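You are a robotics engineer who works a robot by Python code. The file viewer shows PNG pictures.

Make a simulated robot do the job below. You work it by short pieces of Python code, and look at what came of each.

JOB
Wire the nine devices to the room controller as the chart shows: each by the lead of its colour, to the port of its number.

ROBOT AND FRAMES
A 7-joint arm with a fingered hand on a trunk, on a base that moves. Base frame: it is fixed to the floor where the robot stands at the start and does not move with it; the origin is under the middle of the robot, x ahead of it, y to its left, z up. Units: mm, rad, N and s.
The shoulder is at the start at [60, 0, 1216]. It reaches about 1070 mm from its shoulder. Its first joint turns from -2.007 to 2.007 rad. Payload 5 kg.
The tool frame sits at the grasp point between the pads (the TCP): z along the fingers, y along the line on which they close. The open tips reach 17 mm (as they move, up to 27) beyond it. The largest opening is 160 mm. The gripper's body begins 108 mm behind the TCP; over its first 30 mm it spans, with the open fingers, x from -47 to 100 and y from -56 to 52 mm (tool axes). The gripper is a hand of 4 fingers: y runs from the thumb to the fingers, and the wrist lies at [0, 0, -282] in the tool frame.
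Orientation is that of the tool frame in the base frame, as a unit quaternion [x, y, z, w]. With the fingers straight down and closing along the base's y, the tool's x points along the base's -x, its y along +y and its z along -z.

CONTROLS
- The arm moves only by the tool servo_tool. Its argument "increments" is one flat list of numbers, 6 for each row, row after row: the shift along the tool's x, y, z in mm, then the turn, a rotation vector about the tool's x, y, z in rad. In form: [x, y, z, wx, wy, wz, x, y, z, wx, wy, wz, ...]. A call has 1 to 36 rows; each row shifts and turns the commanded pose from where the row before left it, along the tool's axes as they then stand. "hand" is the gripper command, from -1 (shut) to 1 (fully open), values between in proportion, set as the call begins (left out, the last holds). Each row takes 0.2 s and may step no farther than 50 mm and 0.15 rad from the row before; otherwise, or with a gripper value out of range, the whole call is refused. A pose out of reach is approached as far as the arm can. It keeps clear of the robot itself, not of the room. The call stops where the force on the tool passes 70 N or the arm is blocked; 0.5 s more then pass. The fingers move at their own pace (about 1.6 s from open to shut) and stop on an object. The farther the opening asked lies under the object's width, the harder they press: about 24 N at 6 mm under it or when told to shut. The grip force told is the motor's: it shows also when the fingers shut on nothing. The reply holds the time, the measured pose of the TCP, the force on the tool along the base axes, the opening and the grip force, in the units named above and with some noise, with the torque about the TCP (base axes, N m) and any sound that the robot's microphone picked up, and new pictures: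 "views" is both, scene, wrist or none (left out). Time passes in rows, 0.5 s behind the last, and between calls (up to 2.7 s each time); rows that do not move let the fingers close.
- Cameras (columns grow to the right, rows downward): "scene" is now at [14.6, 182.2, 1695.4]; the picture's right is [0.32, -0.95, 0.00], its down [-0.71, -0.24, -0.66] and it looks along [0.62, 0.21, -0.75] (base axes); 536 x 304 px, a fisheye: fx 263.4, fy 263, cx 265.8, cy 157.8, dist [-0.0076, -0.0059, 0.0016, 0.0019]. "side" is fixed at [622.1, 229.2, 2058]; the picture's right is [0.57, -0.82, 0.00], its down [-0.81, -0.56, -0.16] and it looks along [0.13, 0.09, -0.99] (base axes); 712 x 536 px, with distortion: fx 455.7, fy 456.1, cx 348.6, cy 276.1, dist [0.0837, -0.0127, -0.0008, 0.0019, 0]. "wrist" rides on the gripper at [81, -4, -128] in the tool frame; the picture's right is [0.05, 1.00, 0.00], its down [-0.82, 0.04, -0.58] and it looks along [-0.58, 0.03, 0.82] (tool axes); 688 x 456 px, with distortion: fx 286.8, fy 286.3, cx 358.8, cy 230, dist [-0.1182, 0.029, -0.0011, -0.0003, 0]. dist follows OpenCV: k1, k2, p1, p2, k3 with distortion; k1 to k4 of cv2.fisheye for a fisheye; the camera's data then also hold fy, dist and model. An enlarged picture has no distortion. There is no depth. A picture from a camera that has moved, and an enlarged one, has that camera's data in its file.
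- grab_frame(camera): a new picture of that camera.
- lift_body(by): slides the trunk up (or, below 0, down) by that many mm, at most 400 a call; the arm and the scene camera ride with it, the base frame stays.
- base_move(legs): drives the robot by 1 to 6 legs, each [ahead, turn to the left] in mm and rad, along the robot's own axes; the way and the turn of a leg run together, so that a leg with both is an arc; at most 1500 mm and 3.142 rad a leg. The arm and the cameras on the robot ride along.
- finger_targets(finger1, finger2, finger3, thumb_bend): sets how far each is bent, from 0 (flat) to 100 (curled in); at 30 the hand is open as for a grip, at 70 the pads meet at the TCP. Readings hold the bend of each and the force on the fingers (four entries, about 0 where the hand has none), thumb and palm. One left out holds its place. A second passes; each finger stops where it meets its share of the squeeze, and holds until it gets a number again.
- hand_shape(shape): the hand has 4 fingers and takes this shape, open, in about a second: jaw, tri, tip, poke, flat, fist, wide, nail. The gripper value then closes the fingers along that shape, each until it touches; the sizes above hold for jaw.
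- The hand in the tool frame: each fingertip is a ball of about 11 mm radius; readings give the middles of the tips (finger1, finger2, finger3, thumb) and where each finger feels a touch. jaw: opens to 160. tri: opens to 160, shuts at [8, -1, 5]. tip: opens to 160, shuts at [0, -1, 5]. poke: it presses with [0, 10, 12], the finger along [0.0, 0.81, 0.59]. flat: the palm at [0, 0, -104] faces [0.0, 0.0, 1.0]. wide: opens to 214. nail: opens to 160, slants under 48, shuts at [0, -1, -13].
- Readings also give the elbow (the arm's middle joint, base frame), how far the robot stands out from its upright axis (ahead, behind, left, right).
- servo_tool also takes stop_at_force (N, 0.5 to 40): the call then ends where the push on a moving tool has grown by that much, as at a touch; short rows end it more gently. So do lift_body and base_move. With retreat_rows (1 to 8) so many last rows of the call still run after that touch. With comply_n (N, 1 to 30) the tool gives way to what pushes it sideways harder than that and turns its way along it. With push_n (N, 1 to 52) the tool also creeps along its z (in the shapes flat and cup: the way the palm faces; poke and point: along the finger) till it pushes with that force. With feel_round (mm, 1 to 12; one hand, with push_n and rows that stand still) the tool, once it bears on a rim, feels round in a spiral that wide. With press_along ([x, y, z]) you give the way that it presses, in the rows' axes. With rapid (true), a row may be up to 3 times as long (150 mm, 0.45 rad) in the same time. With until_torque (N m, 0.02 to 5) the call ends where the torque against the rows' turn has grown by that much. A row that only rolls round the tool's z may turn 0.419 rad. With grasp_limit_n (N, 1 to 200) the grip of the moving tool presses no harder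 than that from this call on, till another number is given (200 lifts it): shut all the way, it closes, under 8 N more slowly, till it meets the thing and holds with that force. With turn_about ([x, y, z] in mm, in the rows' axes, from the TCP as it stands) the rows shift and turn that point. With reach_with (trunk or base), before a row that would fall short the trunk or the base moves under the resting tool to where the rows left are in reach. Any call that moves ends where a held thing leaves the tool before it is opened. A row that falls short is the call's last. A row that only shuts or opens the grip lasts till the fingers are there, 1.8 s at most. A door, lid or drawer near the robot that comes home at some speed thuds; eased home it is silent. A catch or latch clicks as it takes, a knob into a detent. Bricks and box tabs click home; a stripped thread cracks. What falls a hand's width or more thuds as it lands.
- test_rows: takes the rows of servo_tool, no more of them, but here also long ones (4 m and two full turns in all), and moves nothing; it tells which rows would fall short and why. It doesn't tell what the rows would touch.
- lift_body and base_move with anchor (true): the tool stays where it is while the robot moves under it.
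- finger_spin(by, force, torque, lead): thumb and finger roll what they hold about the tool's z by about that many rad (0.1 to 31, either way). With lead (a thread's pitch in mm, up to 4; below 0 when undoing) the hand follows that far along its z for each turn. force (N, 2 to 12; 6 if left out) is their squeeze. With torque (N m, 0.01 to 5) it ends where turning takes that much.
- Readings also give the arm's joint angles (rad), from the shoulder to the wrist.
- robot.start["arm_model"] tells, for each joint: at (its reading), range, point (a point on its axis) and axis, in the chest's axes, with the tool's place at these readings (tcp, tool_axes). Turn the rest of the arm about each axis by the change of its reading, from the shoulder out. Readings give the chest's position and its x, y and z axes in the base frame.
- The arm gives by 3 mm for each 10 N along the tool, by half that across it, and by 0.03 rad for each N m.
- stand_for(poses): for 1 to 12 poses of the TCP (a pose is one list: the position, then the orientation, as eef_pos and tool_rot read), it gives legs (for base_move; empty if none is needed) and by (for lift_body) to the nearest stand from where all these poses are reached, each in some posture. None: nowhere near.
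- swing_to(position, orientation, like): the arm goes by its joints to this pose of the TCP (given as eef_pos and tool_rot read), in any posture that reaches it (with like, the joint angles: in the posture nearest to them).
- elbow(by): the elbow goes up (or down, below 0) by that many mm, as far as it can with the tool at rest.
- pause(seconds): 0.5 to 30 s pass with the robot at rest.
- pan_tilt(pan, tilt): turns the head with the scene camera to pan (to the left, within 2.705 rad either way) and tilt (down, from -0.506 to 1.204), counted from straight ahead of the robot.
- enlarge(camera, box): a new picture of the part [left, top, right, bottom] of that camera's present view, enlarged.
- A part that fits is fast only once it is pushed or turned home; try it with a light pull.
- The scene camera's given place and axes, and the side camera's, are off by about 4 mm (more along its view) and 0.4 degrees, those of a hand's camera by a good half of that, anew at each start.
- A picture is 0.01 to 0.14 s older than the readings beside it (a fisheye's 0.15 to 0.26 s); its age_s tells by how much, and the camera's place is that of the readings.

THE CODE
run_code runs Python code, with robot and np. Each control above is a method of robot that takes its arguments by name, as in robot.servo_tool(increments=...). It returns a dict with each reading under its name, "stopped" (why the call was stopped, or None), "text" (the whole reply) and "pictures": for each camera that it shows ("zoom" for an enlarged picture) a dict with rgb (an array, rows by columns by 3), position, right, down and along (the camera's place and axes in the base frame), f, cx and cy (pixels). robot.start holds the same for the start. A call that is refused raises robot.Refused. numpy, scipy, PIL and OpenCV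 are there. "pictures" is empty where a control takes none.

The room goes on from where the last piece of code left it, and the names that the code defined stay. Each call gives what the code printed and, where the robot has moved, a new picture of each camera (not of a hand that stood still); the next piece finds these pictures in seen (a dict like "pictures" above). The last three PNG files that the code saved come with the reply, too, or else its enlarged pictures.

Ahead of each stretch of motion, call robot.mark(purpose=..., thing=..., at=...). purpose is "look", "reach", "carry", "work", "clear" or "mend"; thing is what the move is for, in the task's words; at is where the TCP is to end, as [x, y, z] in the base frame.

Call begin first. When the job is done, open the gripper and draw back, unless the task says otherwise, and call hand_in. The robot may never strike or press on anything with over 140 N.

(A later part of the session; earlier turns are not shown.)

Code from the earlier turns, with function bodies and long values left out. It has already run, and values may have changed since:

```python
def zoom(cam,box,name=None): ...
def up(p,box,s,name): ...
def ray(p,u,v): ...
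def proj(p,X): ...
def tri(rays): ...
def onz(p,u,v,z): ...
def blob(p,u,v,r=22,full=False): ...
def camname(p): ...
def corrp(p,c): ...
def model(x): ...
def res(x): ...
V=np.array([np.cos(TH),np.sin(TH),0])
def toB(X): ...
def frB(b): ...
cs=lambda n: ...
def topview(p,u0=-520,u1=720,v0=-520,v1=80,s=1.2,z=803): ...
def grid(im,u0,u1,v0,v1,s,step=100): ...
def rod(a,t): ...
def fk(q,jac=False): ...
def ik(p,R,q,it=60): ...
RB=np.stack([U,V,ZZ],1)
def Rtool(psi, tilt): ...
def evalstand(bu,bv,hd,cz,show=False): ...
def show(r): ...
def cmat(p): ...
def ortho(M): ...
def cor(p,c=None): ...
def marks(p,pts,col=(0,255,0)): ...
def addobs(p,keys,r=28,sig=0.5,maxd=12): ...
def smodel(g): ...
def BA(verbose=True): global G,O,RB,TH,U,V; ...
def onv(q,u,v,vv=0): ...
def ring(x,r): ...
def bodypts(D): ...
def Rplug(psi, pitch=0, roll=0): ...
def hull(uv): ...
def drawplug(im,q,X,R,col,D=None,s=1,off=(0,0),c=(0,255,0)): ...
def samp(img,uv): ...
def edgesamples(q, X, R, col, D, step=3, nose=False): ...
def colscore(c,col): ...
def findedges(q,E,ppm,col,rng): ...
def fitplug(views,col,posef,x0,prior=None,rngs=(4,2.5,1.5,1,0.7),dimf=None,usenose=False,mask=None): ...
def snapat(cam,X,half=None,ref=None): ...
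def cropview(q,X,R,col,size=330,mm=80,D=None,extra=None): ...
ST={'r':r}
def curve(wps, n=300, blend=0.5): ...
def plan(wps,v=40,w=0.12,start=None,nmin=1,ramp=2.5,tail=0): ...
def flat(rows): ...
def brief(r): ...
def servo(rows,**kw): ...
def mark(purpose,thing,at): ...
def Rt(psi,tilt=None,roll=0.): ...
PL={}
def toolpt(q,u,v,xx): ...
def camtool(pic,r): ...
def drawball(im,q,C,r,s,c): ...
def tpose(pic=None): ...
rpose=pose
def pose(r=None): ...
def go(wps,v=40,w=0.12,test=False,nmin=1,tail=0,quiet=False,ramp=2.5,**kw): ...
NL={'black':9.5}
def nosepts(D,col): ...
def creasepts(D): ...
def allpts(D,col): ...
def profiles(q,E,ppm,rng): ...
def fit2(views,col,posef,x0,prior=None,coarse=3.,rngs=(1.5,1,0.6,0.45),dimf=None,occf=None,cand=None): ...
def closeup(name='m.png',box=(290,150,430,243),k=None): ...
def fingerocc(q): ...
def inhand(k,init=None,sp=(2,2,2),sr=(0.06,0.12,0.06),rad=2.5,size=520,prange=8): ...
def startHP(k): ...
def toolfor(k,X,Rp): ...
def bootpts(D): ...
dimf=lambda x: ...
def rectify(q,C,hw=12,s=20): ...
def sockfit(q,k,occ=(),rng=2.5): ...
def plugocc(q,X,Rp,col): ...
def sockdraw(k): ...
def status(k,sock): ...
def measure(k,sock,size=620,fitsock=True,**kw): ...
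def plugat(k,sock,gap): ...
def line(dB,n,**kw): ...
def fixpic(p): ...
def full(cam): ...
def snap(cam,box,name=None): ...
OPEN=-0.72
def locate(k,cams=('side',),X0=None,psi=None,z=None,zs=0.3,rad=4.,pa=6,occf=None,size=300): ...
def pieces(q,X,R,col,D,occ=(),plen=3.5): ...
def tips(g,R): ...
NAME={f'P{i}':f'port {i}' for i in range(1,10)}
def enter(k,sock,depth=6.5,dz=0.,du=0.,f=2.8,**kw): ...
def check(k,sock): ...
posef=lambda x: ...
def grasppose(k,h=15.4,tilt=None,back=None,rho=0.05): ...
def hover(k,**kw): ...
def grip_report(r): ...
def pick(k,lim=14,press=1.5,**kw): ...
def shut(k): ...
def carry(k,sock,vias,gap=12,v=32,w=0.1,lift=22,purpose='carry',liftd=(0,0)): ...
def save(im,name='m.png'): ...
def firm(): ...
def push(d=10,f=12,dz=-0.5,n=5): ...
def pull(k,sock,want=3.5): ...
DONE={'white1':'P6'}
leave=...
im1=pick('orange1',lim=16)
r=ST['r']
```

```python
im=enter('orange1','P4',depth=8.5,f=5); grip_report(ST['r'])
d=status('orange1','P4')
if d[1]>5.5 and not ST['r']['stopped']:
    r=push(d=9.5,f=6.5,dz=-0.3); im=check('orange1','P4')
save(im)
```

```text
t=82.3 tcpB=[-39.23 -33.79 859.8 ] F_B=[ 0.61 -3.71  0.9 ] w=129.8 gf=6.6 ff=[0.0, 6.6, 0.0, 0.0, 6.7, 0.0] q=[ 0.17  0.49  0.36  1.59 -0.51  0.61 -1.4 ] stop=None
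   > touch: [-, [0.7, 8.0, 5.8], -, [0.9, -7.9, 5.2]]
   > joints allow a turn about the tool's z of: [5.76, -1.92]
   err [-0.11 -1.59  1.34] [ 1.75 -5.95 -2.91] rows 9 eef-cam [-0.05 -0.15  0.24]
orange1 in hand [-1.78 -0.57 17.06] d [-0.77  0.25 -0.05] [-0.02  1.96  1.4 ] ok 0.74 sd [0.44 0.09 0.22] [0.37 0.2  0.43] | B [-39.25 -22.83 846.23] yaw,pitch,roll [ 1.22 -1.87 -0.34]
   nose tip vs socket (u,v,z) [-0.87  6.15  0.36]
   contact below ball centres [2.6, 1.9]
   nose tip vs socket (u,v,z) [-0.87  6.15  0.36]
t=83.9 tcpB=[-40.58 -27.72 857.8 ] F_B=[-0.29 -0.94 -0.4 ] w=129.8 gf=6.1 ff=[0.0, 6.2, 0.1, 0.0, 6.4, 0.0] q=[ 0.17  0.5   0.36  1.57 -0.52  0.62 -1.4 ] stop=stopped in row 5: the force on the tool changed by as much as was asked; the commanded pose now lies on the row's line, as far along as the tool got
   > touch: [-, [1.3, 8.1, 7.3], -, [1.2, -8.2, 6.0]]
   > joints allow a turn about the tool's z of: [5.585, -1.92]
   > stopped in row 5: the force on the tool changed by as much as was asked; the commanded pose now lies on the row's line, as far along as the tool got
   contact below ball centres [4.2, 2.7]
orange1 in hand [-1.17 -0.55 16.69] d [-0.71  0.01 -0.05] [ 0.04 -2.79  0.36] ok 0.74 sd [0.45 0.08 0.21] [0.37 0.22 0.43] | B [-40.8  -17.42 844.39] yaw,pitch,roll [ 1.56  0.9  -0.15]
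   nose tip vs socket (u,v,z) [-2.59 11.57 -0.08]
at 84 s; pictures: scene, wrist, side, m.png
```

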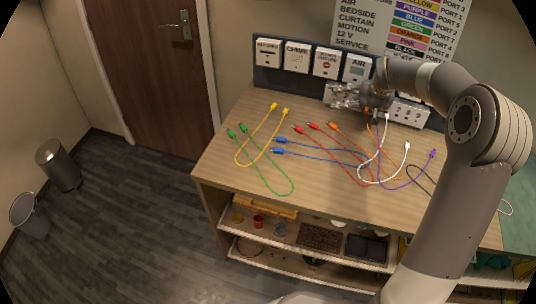

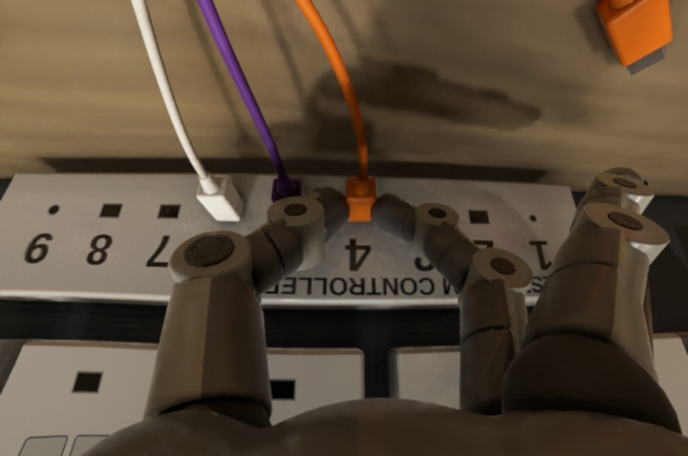

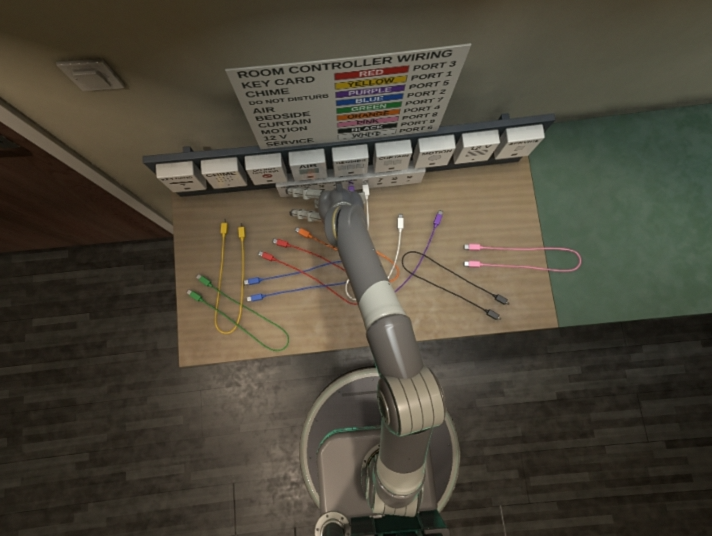

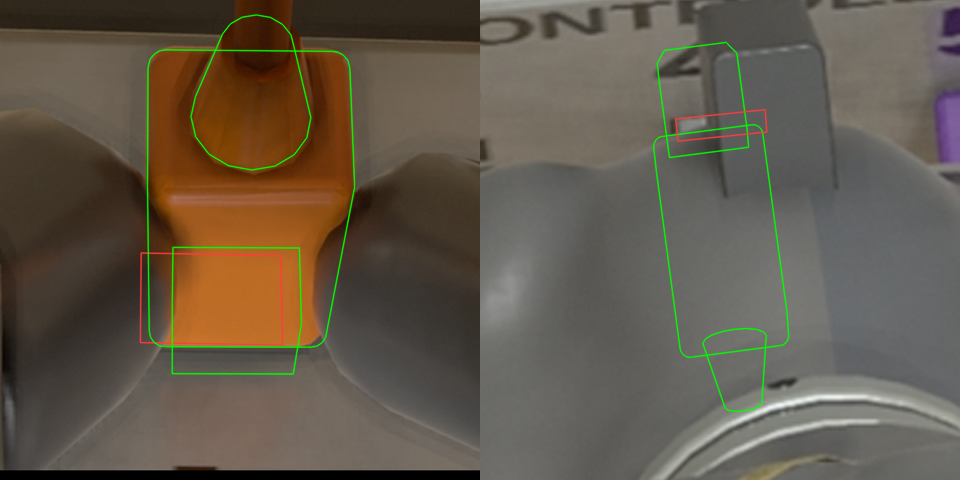

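```python
r=line([0,0.8,0],1,grasp_limit_n=26)
if not r['stopped']:
    r=firm()
    if r['finger forces'][1]>3: r=push(d=8,f=16,dz=0,n=4); save(check('orange1','P4'))
```

```text
t=84.4 tcpB=[-40.53 -27.5  857.8 ] F_B=[-0.33 -3.43  0.7 ] w=129.1 gf=6.6 ff=[0.0, 6.5, 0.0, 0.0, 6.6, 0.0] q=[ 0.17  0.51  0.36  1.57 -0.52  0.62 -1.4 ] stop=None
   > touch: [-, [2.5, 7.9, 5.9], -, [2.5, -8.4, 5.5]]
   > joints allow a turn about the tool's z of: [5.585, -1.92]
t=85.2 tcpB=[-38.36 -29.12 859.7 ] F_B=[ 1.77 -2.99  1.2 ] w=130.9 gf=12.3 ff=[0.1, 11.0, 0.1, 0.1, 12.7, 0.0] q=[ 0.17  0.5   0.36  1.57 -0.52  0.62 -1.4 ] stop=None
   > mean force: [-1.78, -2.83, 1.34]
   > touch: [-, [2.1, 11.2, 7.0], -, [0.9, -5.4, 6.1]]
   contact below ball centres [2.8, 1.6]
t=86.5 tcpB=[-39.11 -23.43 858.1 ] F_B=[  3.85 -13.41   1.3 ] w=130.9 gf=13.8 ff=[0.0, 10.7, 2.1, 0.0, 14.8, 0.1] q=[ 0.17  0.52  0.37  1.55 -0.52  0.64 -1.42] stop=None
   > touch: [-, [1.7, 10.8, 7.2], [-37.7, 125.8, -12.5], [1.3, -5.1, 6.0]]
   > joints allow a turn about the tool's z of: [5.585, -1.92]
   > heard: snap
   contact below ball centres [2.8, 1.7]
orange1 in hand [-0.34  1.19 17.07] d [-0.49  1.78 -0.69] [ 1.02  1.46 -4.57] ok 0.79 sd [0.51 0.09 0.28] [0.55 0.22 0.47] | B [-41.06 -13.72 844.14] yaw,pitch,roll [-2.79 -0.84  0.79]
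   nose tip vs socket (u,v,z) [-0.64 15.25 -1.21]
at 87 s; pictures: scene, wrist, side, m.png
```

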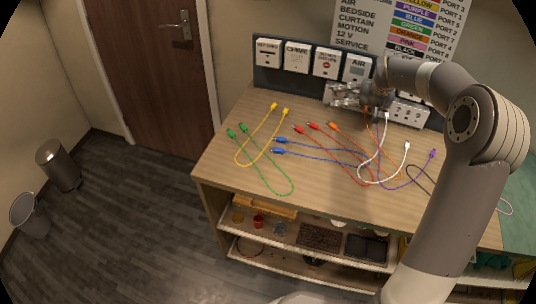

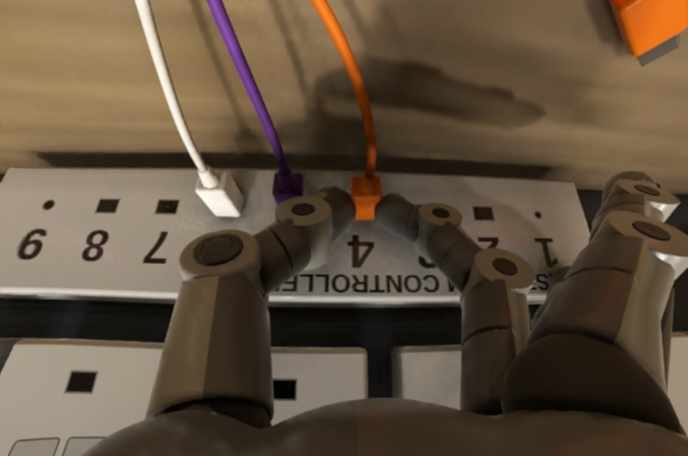

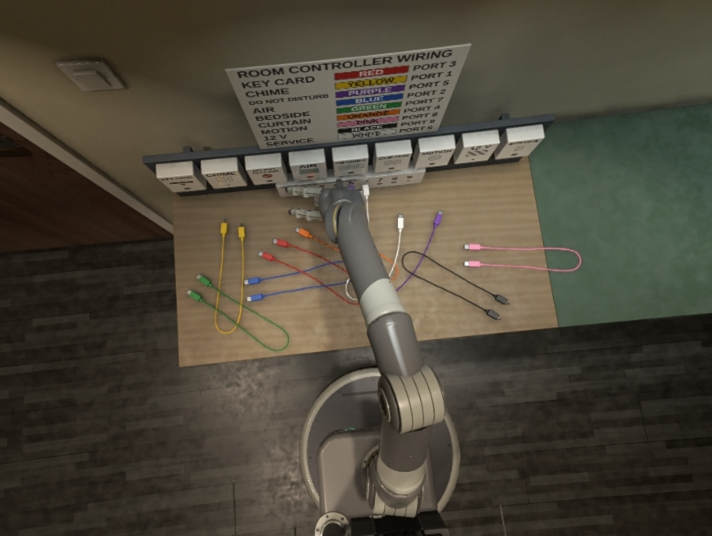

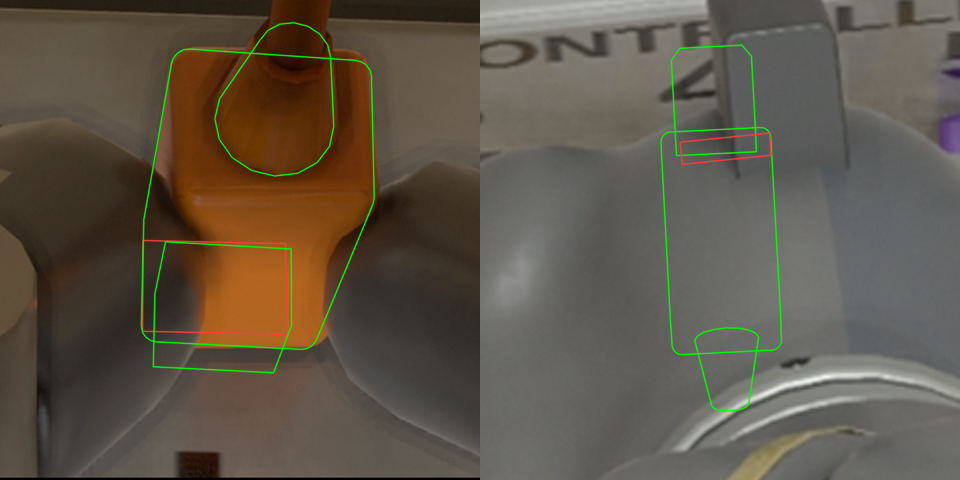

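```python
im1=locate('red1',('side',),rad=5,pa=8)
if pull('orange1','P4'):
    DONE['orange1']='P4'
    h,R=hover('red1'); print(tips(*grasppose('red1')))
    mark('reach','red lead, plug for port 3',grasppose('red1')[0])
    r=leave([(h+[0,0,40],R),(h,R)])
    if r: save(locate('red1',('wrist',),size=500,rad=3,pa=4,zs=0.5))
```

```text
red1 [-207.62 -130.43  806.99] 67.6 moved [ 2.04  1.06 -0.01] ok 0.87
t=87.9 tcpB=[-39.18 -24.43 859.1 ] F_B=[1.5  1.88 1.4 ] w=131.0 gf=10.8 ff=[0.0, 9.6, 0.0, 0.0, 12.3, 0.0] q=[ 0.17  0.51  0.36  1.56 -0.52  0.62 -1.4 ] stop=None
   > mean force: [2.88, -0.05, 1.32]
   > touch: [-, [2.1, 10.9, 6.7], -, [1.8, -5.2, 7.0]]
   > joints allow a turn about the tool's z of: [5.585, -1.92]
   PULL 2.1 N, moved -1.0
{'f1': array([-208.13, -264.41,  815.51]), 'f3': array([-254.51, -247.16,  849.45]), 'cam': array([ -61.46, -185.72,  852.15])}
t=91.7 tcpB=[-185.98 -142.75  843.8 ] F_B=[0.14 0.01 0.4 ] w=23.7 gf=0.0 ff=[0.1, 0.0, 0.1, 0.0, 0.0, 0.1] q=[ 0.61  0.7   1.04  1.64 -0.34  0.89 -2.77] stop=None
   > joints allow a turn about the tool's z of: [6.283, -0.524]
   err [-1.51 -2.4  -0.  ]
red1 [-209.98 -130.05  806.55] 68.1 moved [-2.35  0.37 -0.43] ok 0.73
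at 92 s; pictures: scene, wrist, side, m.png
```

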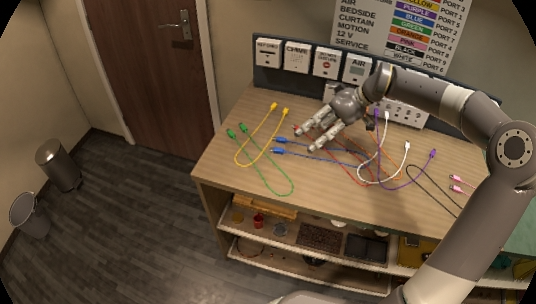

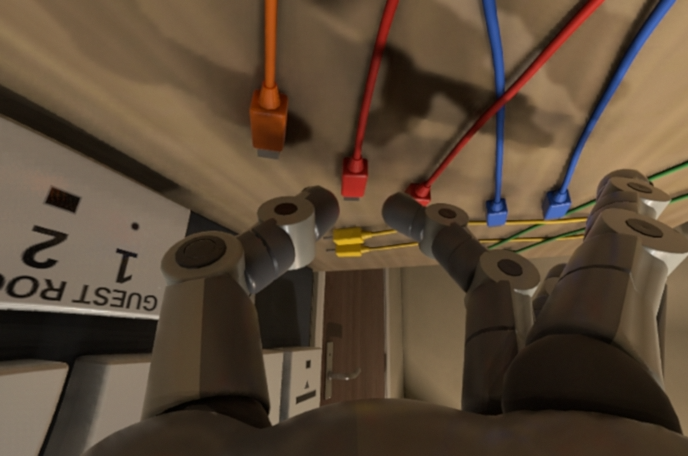

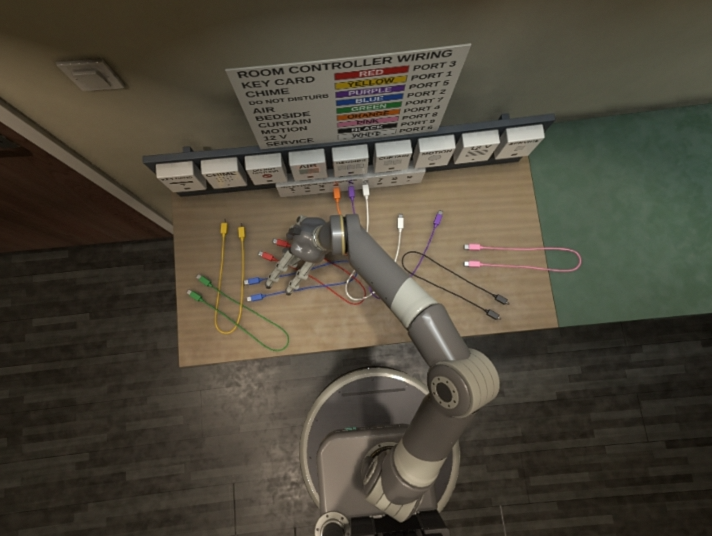

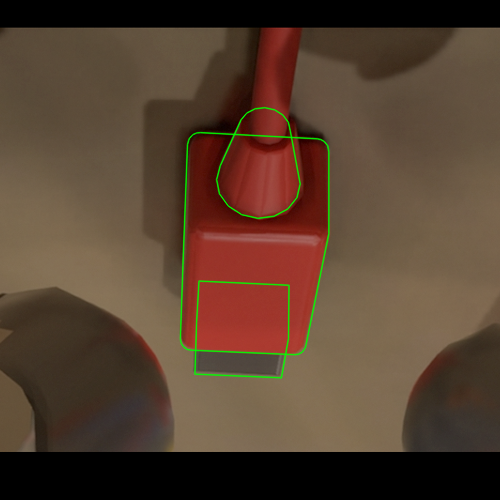

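```python
BACK=11.
def held(): 
    f=ST['r']['finger forces']; return min(f[1],f[4])>2.5
im1=pick('red1',lim=15)
if im1 is not None and held():
    save(carry('red1','P3',[(-125,-90,862,30)],v=26,w=0.11))
```

```text
t=93.6 tcpB=[-196.61 -133.64  819.9 ] F_B=[2.26 0.16 3.6 ] w=23.8 gf=0.0 ff=[0.1, 0.0, 0.0, 0.0, 3.7, 0.1] q=[ 0.56  0.74  1.    1.64 -0.36  0.82 -2.74] stop=None
   > touch: [-, -, -, [8.6, -26.2, 18.2]]
   > joints allow a turn about the tool's z of: [6.283, -0.524]
   err [0.81 2.37 1.72] [ 5.62 -1.54 -4.09] rows 9 eef-cam [ 0.13 -0.    0.02]
t=94.7 tcpB=[-195.84 -134.58  819.7 ] F_B=[0.76 0.27 3.7 ] w=132.1 gf=7.9 ff=[0.1, 6.3, 0.0, 0.0, 9.4, 0.1] q=[ 0.56  0.74  1.    1.64 -0.36  0.82 -2.74] stop=None
   > mean force: [0.35, -0.23, 3.06]
   > touch: [-, [1.3, 7.8, 4.7], -, [3.0, -12.3, 10.0]]
[[30.1, 125.7, -15.1], [0.3, 15.2, 3.6], [-29.7, 124.5, -14.4], [0.3, -18.5, 4.4]] [2.0, 68.0, 1.0, 67.0]
   contact below ball centres [1.5, 6.2]
red1 in hand [-5.04 -0.33 18.52] d [0.03 1.17 0.71] [ 0.11 -0.29 -1.35] ok 0.64 sd [0.81 0.11 0.34] [0.75 0.21 0.29] | B [-209.71 -129.12  807.27] yaw,pitch,roll [66.74  0.29  0.12]
t=97.9 tcpB=[-80.34 -56.1  855.3 ] F_B=[ 0.42  0.03 -0.2 ] w=132.1 gf=5.3 ff=[0.0, 5.6, 0.0, 0.0, 5.5, 0.0] q=[ 0.04  0.43  0.28  1.68 -0.53  0.56 -1.32] stop=None
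   > touch: [-, [1.2, 8.1, 4.6], -, [1.6, -8.0, 6.1]]
   > joints allow a turn about the tool's z of: [5.585, -1.92]
   err [-1.01 -0.45 -1.36] [-4.78  2.6   3.91] rows 15 eef-cam [ 0.23 -0.07 -0.05]
[[30.1, 125.7, -15.1], [0.3, 15.2, 3.6], [-29.7, 124.5, -14.4], [0.3, -18.5, 4.4]]
   contact below ball centres [1.3, 2.1]
red1 in hand [-3.59 -0.32 16.61] d [-2.27 -0.12  0.77] [ 3.78 -0.01  1.38] ok 0.92 sd [0.51 0.08 0.24] [0.47 0.19 0.28] | B [-80.98 -43.78 843.57] yaw,pitch,roll [ 1.6  -0.21  3.94]
   socket offset [-0.05 -0.65] 0.74 0.67
   nose tip vs socket (u,v,z) [ -1.73 -14.79  -1.11]
at 98 s; pictures: scene, wrist, side, m.png
```

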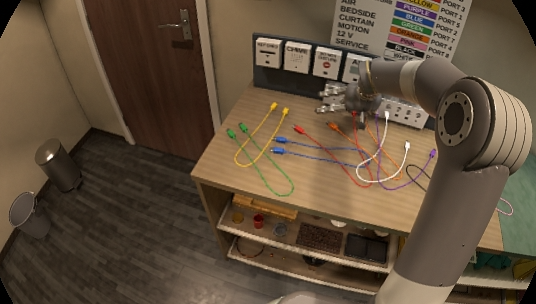

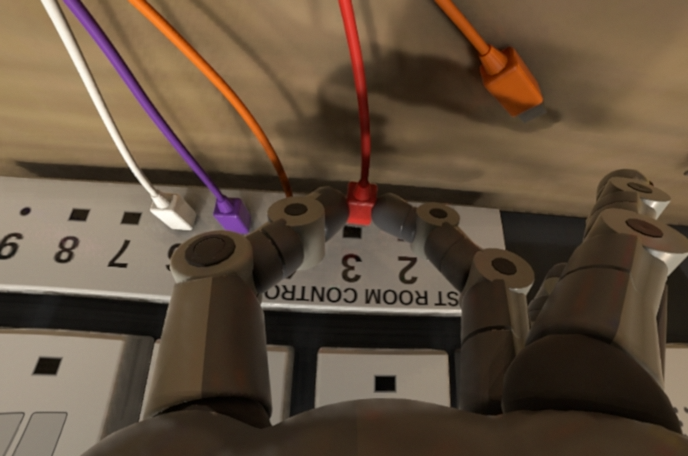

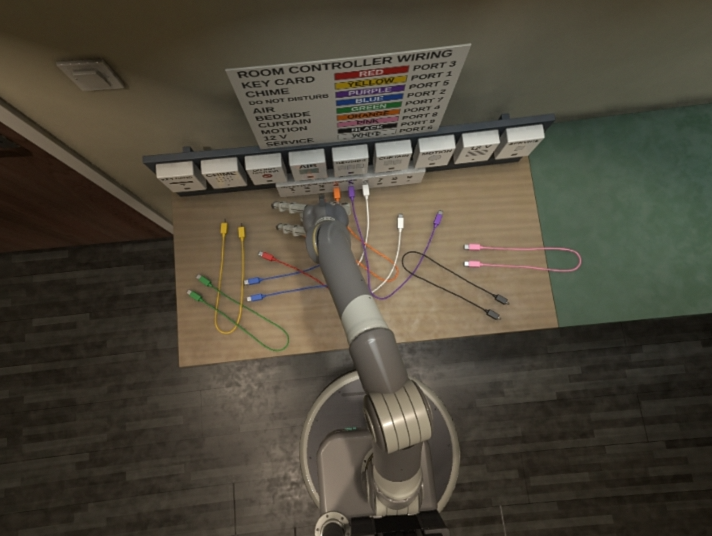

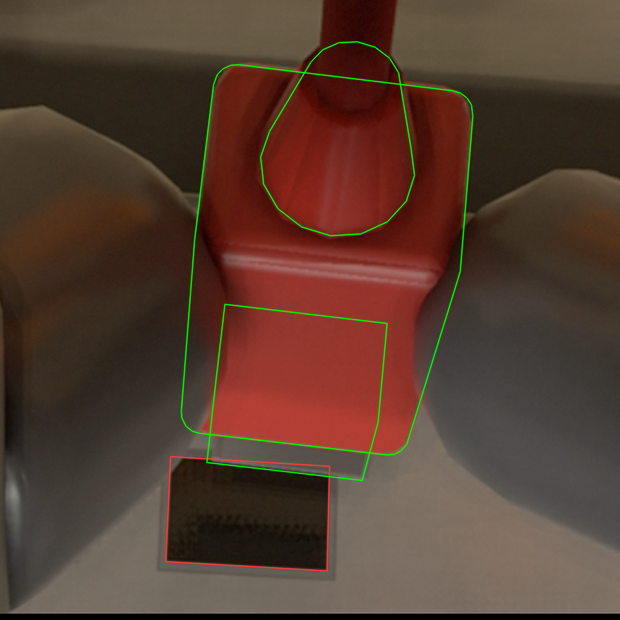

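```python
def insert(k,sock,depth=8.5,du=1.3,f=15,extra=4.6,**kw):
    im=enter(k,sock,depth=depth,f=5,grasp_limit_n=26,**kw); r=ST['r']; grip_report(r)
    d=status(k,sock); Ln=NL.get(k[:-1],14)
    if d[1]<min(5,depth-2.5) or not held() or 'left the tool' in str(r['stopped']): save(im); print('NOT ENTERED'); return False
    r=firm()
    if not held(): print('LOST'); return False
    F=-np.array(r['contact_force'])@V
    r=line([du,min(12,Ln-d[1]+extra),-0.4],5,stop_at_force=f); grip_report(r); save(check(k,sock))
    return 'heard' in r['text']
ok=insert('red1','P3'); print(ok)
```

```text
t=100.1 tcpB=[-79.83 -34.02 855.4 ] F_B=[-0.26 -3.35 -0.1 ] w=132.1 gf=5.7 ff=[0.0, 6.0, 0.0, 0.1, 5.8, 0.1] q=[-0.07  0.49  0.19  1.58 -0.64  0.63 -1.25] stop=None
   > touch: [-, [1.1, 8.5, 5.4], -, [0.8, -6.8, 6.0]]
   > joints allow a turn about the tool's z of: [5.585, -1.92]
   err [ 0.91 -1.21 -0.72] [-2.45 -3.24 -5.28] rows 10 eef-cam [ 0.05 -0.02 -0.16]
red1 in hand [-3.99 -0.05 16.78] d [0.42 0.29 0.05] [ 0.23 -2.05  0.69] ok 0.67 sd [0.54 0.18 0.26] [0.51 0.25 0.72] | B [-79.33 -21.32 843.88] yaw,pitch,roll [0.39 1.91 0.04]
   nose tip vs socket (u,v,z) [0.53 7.66 0.27]
   contact below ball centres [1.4, 2.5]
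   nose tip vs socket (u,v,z) [0.53 7.66 0.27]
t=101.0 tcpB=[-79.6  -33.29 856.3 ] F_B=[ 1.39 -2.67  0.8 ] w=130.5 gf=12.4 ff=[0.0, 12.1, 0.0, 0.0, 12.6, 0.0] q=[-0.07  0.49  0.19  1.58 -0.64  0.63 -1.24] stop=None
   > mean force: [-1.73, -2.38, 0.71]
   > touch: [-, [1.3, 10.4, 4.5], -, [0.7, -4.7, 7.1]]
   contact below ball centres [1.3, 3.5]
t=102.3 tcpB=[-78.09 -26.52 856.7 ] F_B=[  0.67 -11.58   3.2 ] w=130.4 gf=13.3 ff=[0.1, 13.3, 0.1, 0.0, 14.3, 0.1] q=[-0.06  0.51  0.2   1.55 -0.64  0.65 -1.27] stop=None
   > touch: [-, [1.0, 10.6, 5.5], -, [0.9, -5.1, 6.4]]
   > joints allow a turn about the tool's z of: [5.585, -1.92]
   > heard: snap
   contact below ball centres [1.9, 2.5]
red1 in hand [-3.43  2.38 17.17] d [-0.32  2.37 -0.8 ] [-0.86  0.88 -1.82] ok 0.68 sd [0.57 0.17 0.3 ] [0.54 0.27 0.67] | B [-80.31 -13.94 844.19] yaw,pitch,roll [-1.39  0.97 -0.69]
   nose tip vs socket (u,v,z) [ 0.45 15.05  0.1 ]
True
at 102 s; pictures: scene, wrist, side, m.png
```

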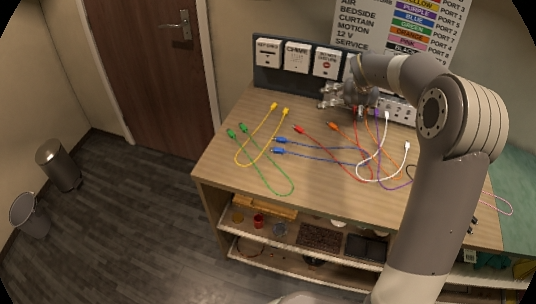

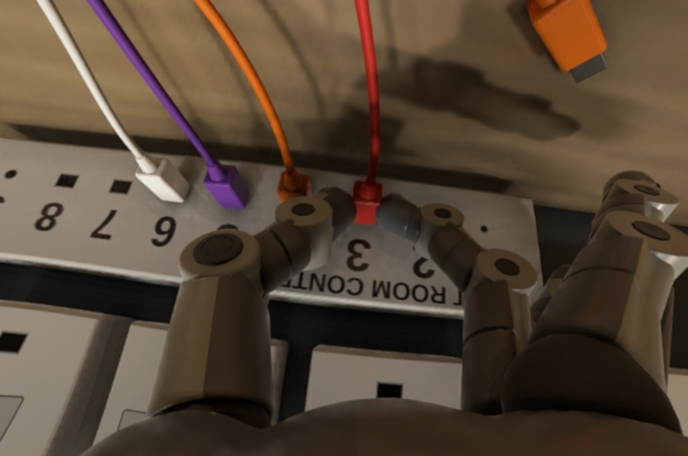

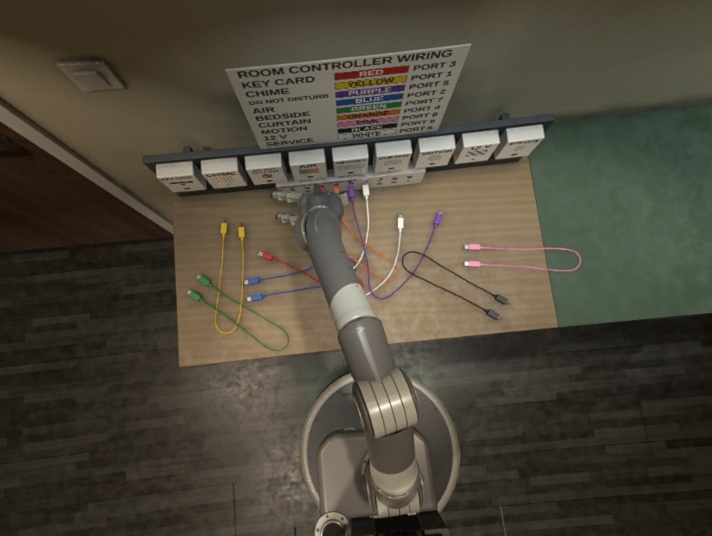

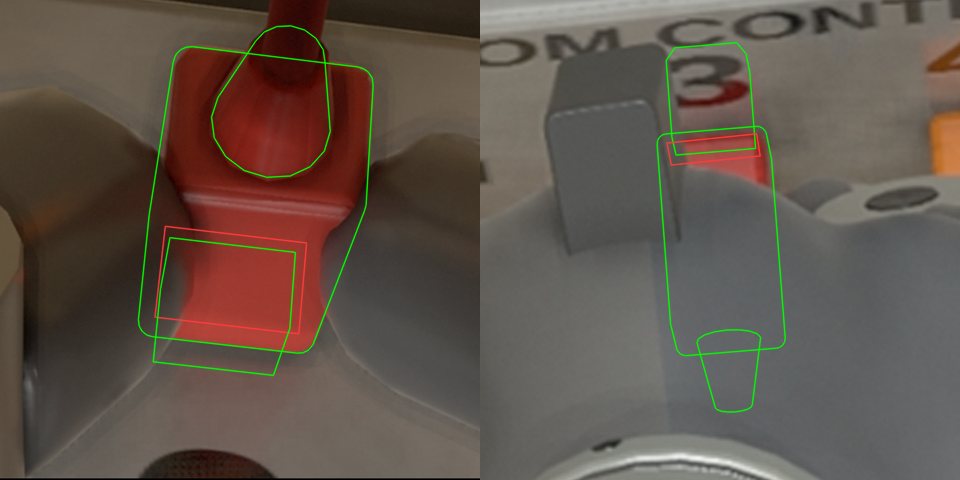

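```python
im1=locate('blue2',('side',),rad=5,pa=8)
if pull('red1','P3',want=5.5):
    DONE['red1']='P3'
    h,R=hover('blue2'); print(tips(*grasppose('blue2')))
    p0,R0=rpose(); a=p0-R0[:,2]*40+[0,0,5]
    rows=plan([(a,R0),(h+[0,0,45],R),(h,R),grasppose('blue2')],start=(p0,R0))
    t=robot.test_rows(increments=flat(rows)); print(len(rows),t['text'])
```

```text
blue2 [-289.35 -275.26  806.98] 96.2 moved [ 1.83  0.84 -0.01] ok 0.84
t=103.4 tcpB=[-77.06 -28.08 855.8 ] F_B=[0.6  3.59 1.  ] w=130.9 gf=12.1 ff=[0.0, 11.7, 0.1, 0.0, 12.0, 0.0] q=[-0.06  0.5   0.19  1.57 -0.64  0.63 -1.25] stop=None
   > mean force: [2.97, 1.39, 1.25]
   > touch: [-, [0.8, 10.8, 4.8], -, [1.5, -5.3, 7.0]]
   > joints allow a turn about the tool's z of: [5.585, -1.92]
   PULL 3.2 N, moved -1.6
{'f1': array([-224.82, -393.12,  815.51]), 'f3': array([-273.8 , -400.11,  849.45]), 'cam': array([-133.54, -253.93,  852.15])}
20 every row is in reach
fingertips at the last pose, as now bent (base frame): [[548.0, 399.0, 818.0], [591.0, 505.0, 817.0], [511.0, 432.0, 851.0], [613.0, 530.0, 816.0]]
at 103 s; pictures: scene, wrist, side, 503_zoom.png
```

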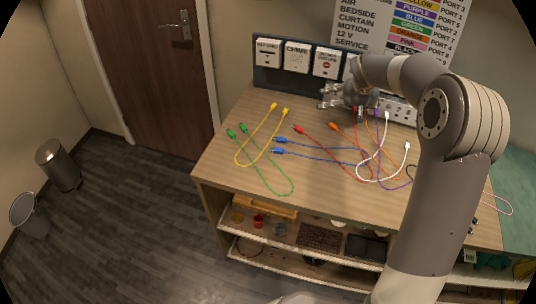

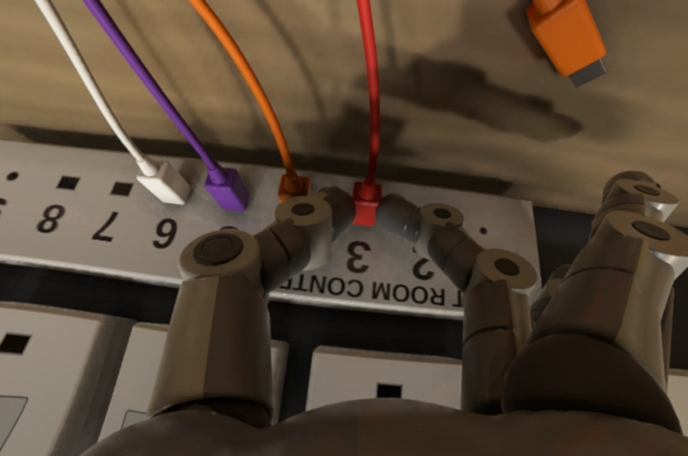

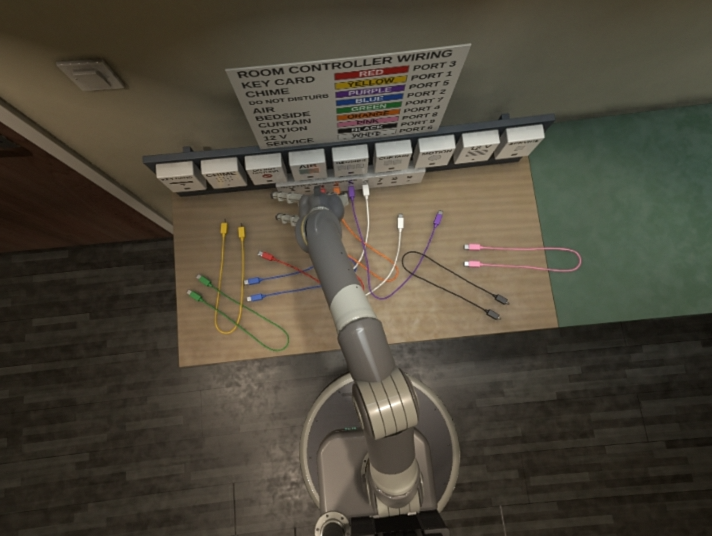

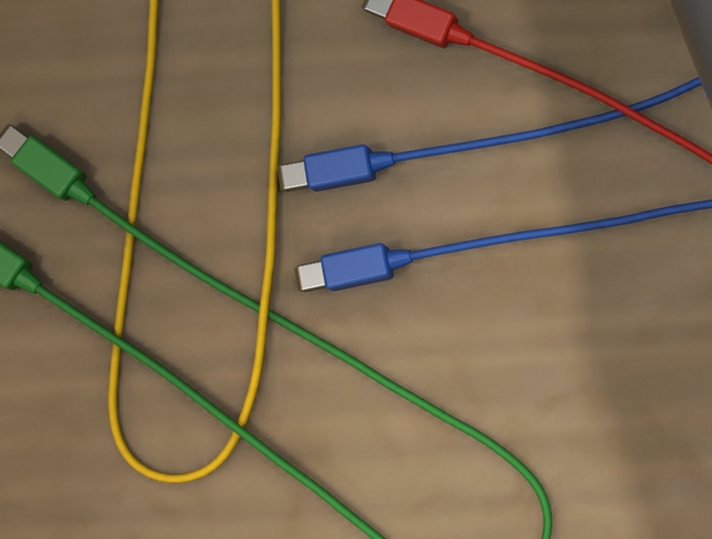

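```python
mark('reach','blue lead, plug for port 2',grasppose('blue2')[0])
r=leave([(h+[0,0,45],R),(h,R)])
X_side=PL['blue2']
im=locate('blue2',('wrist',),size=500,rad=3,pa=4,zs=0.5)
if np.linalg.norm(PL['blue2'][0]-X_side[0])<4:
    im1=pick('blue2',lim=15); im=np.hstack([im,im1[:500]]) if im1 is not None else im
save(im)
```

```text
t=107.9 tcpB=[-265.26 -274.7   845.  ] F_B=[-0.55 -0.18  0.5 ] w=21.6 gf=0.1 ff=[0.0, 0.0, 0.0, 0.1, 0.1, 0.0] q=[ 0.69  0.87  1.4   1.79 -0.67  1.08 -2.89] stop=None
   > joints allow a turn about the tool's z of: [6.283, -0.349]
   err [-1.98 -1.88  1.2 ]
blue2 [-293.3  -276.24  806.84] 96.4 moved [-3.94 -0.97 -0.15] ok 0.83
at 108 s; pictures: scene, wrist, side, m.png
```

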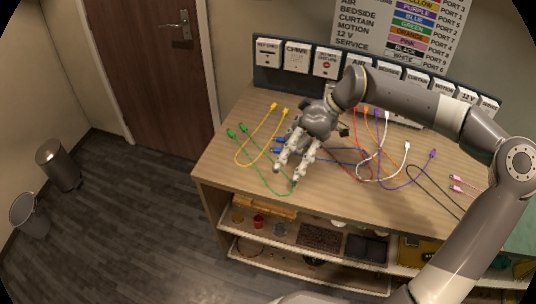

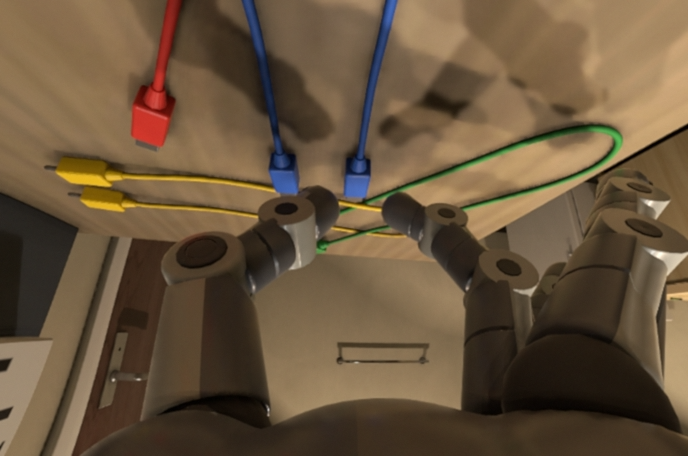

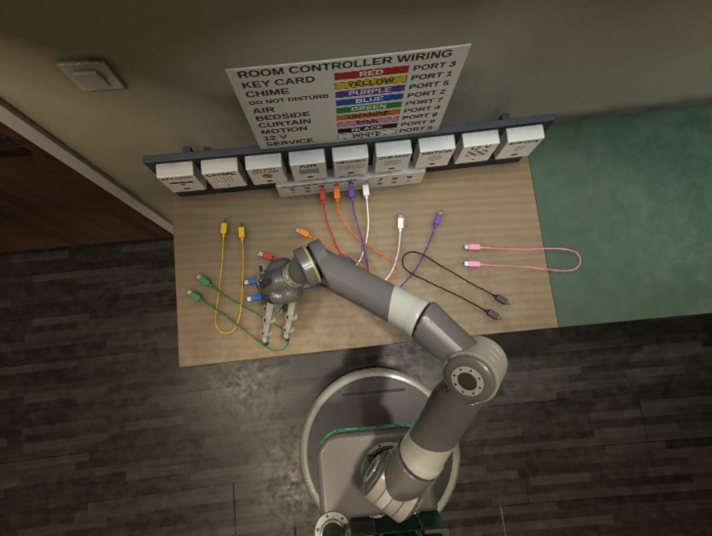

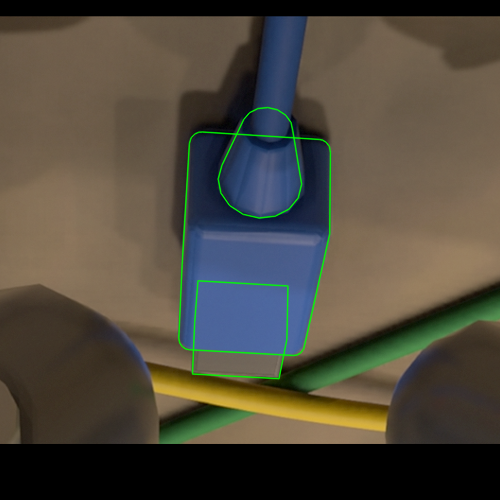

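```python
im=locate('blue2',('wrist',),size=500,rad=2,pa=2,zs=1.5)
im1=pick('blue2',lim=15)
if im1 is not None and held():
    save(carry('blue2','P2',[(-255,-160,880,62),(-165,-90,885,22)],v=32,w=0.12))
```

```text
blue2 [-293.88 -276.34  806.49] 96.3 moved [-0.58 -0.11 -0.35] ok 0.85
t=109.7 tcpB=[-281.05 -277.01  820.5 ] F_B=[-0.24  0.34  5.4 ] w=22.1 gf=0.0 ff=[0.1, 0.1, 0.0, 0.0, 5.3, 0.1] q=[ 0.65  0.94  1.4   1.81 -0.74  1.02 -2.81] stop=None
   > touch: [-, -, -, [7.8, -26.1, 19.0]]
   > joints allow a turn about the tool's z of: [6.283, -0.349]
   err [-1.15 -0.91  2.22] [ 1.99  7.05 -2.32] rows 9 eef-cam [ 0.21 -0.38  0.12]
t=110.6 tcpB=[-279.44 -275.76  820.  ] F_B=[1.14 0.86 5.2 ] w=132.1 gf=8.3 ff=[0.0, 5.8, 0.0, 0.1, 10.6, 0.0] q=[ 0.65  0.94  1.4   1.81 -0.74  1.02 -2.81] stop=None
   > mean force: [0.65, 0.45, 4.45]
   > touch: [-, [1.5, 8.0, 6.4], -, [4.4, -13.5, 10.7]]
[[30.1, 124.7, -15.1], [0.7, 15.6, 4.4], [-29.8, 123.0, -13.3], [-0.3, -17.8, 4.3]] [2.0, 68.0, 2.0, 67.0]
   contact below ball centres [2.1, 7.9]
blue2 in hand [-3.37 -0.64 18.26] d [-0.79  0.83  0.37] [ 0.04 -0.4   0.67] ok 0.92 sd [0.69 0.1  0.3 ] [0.59 0.18 0.26] | B [-293.05 -276.83  806.86] yaw,pitch,roll [96.96  0.4   0.03]
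t=114.5 tcpB=[-121.64  -54.53  854.2 ] F_B=[ 0.22 -0.06  0.  ] w=132.1 gf=5.6 ff=[0.1, 5.6, 0.0, 0.0, 5.7, 0.1] q=[ 0.15  0.5   0.55  1.64 -0.91  0.67 -0.99] stop=None
   > touch: [-, [0.7, 7.8, 5.6], -, [1.0, -8.0, 6.2]]
   > joints allow a turn about the tool's z of: [5.585, -2.094]
   err [-1.33 -0.46 -3.05] [-4.67 -0.86  2.27] rows 18 eef-cam [ 0.04  0.04 -0.13]
[[30.1, 124.7, -15.1], [0.7, 15.6, 4.4], [-29.8, 123.0, -13.3], [-0.3, -17.8, 4.3]]
   contact below ball centres [1.0, 2.3]
blue2 in hand [-2.3  -0.8  16.77] d [-1.72 -0.2   0.62] [-0.23 -0.57 -0.67] ok 0.93 sd [0.42 0.05 0.2 ] [0.38 0.16 0.22] | B [-121.15  -43.24  841.74] yaw,pitch,roll [-0.54  0.31 -0.28]
   socket offset [-0.25 -0.5 ] 0.74 0.89
   nose tip vs socket (u,v,z) [ -0.62 -14.24  -2.83]
at 115 s; pictures: scene, wrist, side, m.png
```

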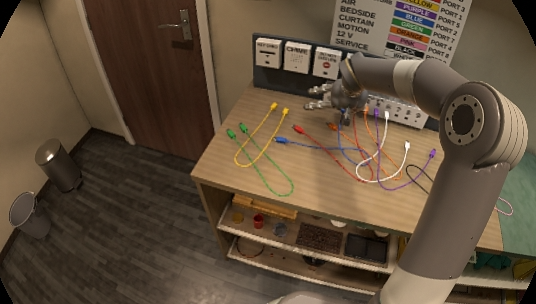

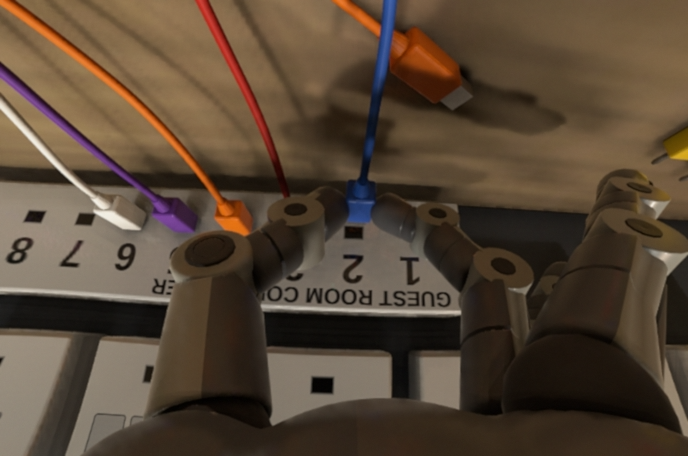

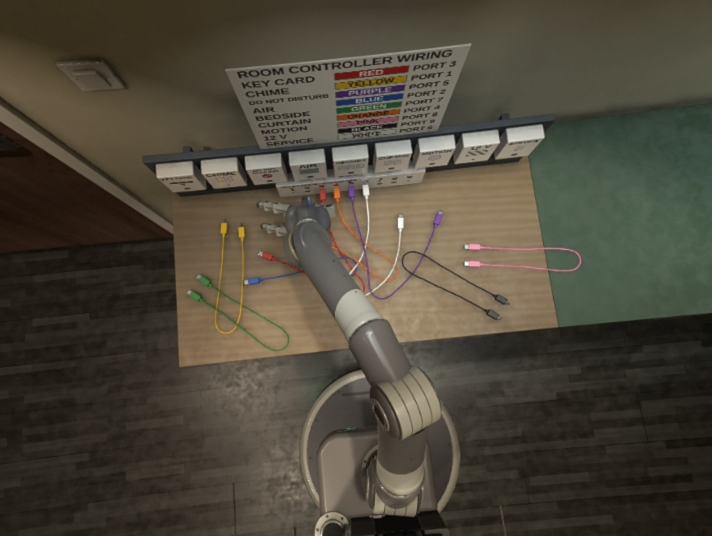

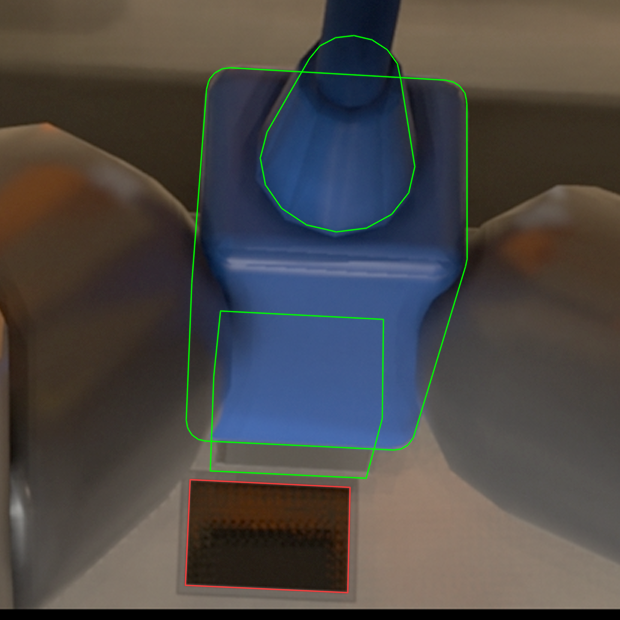

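```python
ok=insert('blue2','P2'); print(ok)
if ok: print(pull('blue2','P2',want=6))
ims=[locate(k,('side',),rad=4,pa=6) for k in('yellow1','yellow2','red2','blue1','green1','green2')]
save(np.hstack(ims),'m2.png')
```

```text
t=116.6 tcpB=[-119.43  -31.41  857.5 ] F_B=[ 1.25 -1.61  1.1 ] w=132.1 gf=6.0 ff=[0.1, 6.0, 0.0, 0.1, 6.5, 0.0] q=[ 0.15  0.56  0.56  1.54 -0.91  0.72 -1.07] stop=None
   > touch: [-, [0.6, 8.1, 4.8], -, [1.5, -7.9, 6.1]]
   > joints allow a turn about the tool's z of: [5.585, -2.094]
   err [ 0.77  0.33 -0.02] [-3.62 -7.64 -0.03] rows 9 eef-cam [0.41 0.04 0.14]
blue2 in hand [-2.81 -0.84 16.61] d [ 0.34 -0.03  0.42] [1.12 1.38 0.29] ok 0.62 sd [0.57 0.08 0.26] [0.55 0.2  0.25] | B [-119.36  -19.88  845.09] yaw,pitch,roll [ 0.29 -1.59  0.68]
   nose tip vs socket (u,v,z) [ 0.75  9.11 -0.44]
   contact below ball centres [0.3, 2.5]
   nose tip vs socket (u,v,z) [ 0.75  9.11 -0.44]
t=117.4 tcpB=[-117.75  -31.15  857.6 ] F_B=[ 2.09 -2.48  0.  ] w=130.9 gf=12.1 ff=[0.0, 11.3, 0.0, 0.0, 13.3, 0.0] q=[ 0.15  0.56  0.56  1.55 -0.91  0.72 -1.06] stop=None
   > mean force: [-1.55, -3.16, 0.28]
   > touch: [-, [2.2, 10.6, 6.0], -, [1.0, -4.9, 5.4]]
   contact below ball centres [1.8, 1.7]
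t=118.9 tcpB=[-118.52  -25.17  857.4 ] F_B=[-0.01 -7.94  1.5 ] w=130.4 gf=13.2 ff=[0.0, 12.5, 0.0, 0.0, 13.8, 0.1] q=[ 0.15  0.58  0.56  1.52 -0.91  0.74 -1.09] stop=None
   > touch: [-, [2.2, 10.7, 6.7], -, [1.2, -5.5, 5.6]]
   > joints allow a turn about the tool's z of: [5.585, -1.92]
   > heard: snap
   contact below ball centres [3.3, 3.1]
blue2 in hand [-2.2   2.2  17.24] d [-0.23  3.03 -0.91] [-1.22 -1.45 -1.84] ok 0.84 sd [0.47 0.06 0.21] [0.54 0.23 0.24] | B [-120.8   -13.97  844.5 ] yaw,pitch,roll [-1.67 -0.25 -0.57]
   nose tip vs socket (u,v,z) [ 0.3  15.02 -0.35]
True
t=119.9 tcpB=[-117.57  -26.53  856.8 ] F_B=[0.12 3.34 0.8 ] w=130.5 gf=12.2 ff=[0.0, 11.8, 0.1, 0.0, 12.4, 0.0] q=[ 0.15  0.57  0.55  1.53 -0.91  0.72 -1.07] stop=None
   > mean force: [2.9, 1.7, 0.7]
   > touch: [-, [2.5, 11.1, 5.8], -, [0.3, -5.0, 6.7]]
   > joints allow a turn about the tool's z of: [5.585, -2.094]
   PULL 3.3 N, moved -1.4
True
yellow1 [-365.8   -70.64  806.99] -8.4 moved [ 1.9   1.47 -0.01] ok 0.93
yellow2 [-317.89  -87.52  807.  ] -0.7 moved [1.72 1.34 0.  ] ok 0.97
red2 [-251.53 -163.28  806.99] 61.9 moved [ 1.51  1.32 -0.01] ok 0.79
blue1 [-294.04 -228.79  806.98] 94.6 moved [ 1.96  0.75 -0.01] ok 0.88
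green1 [-427.38 -214.77  806.98] 48.1 moved [ 2.2   0.86 -0.02] ok 0.84
green2 [-454.53 -254.03  806.98] 51.2 moved [ 2.36  1.01 -0.02] ok 0.75
at 120 s; pictures: scene, wrist, side, m.png, m2.png
```

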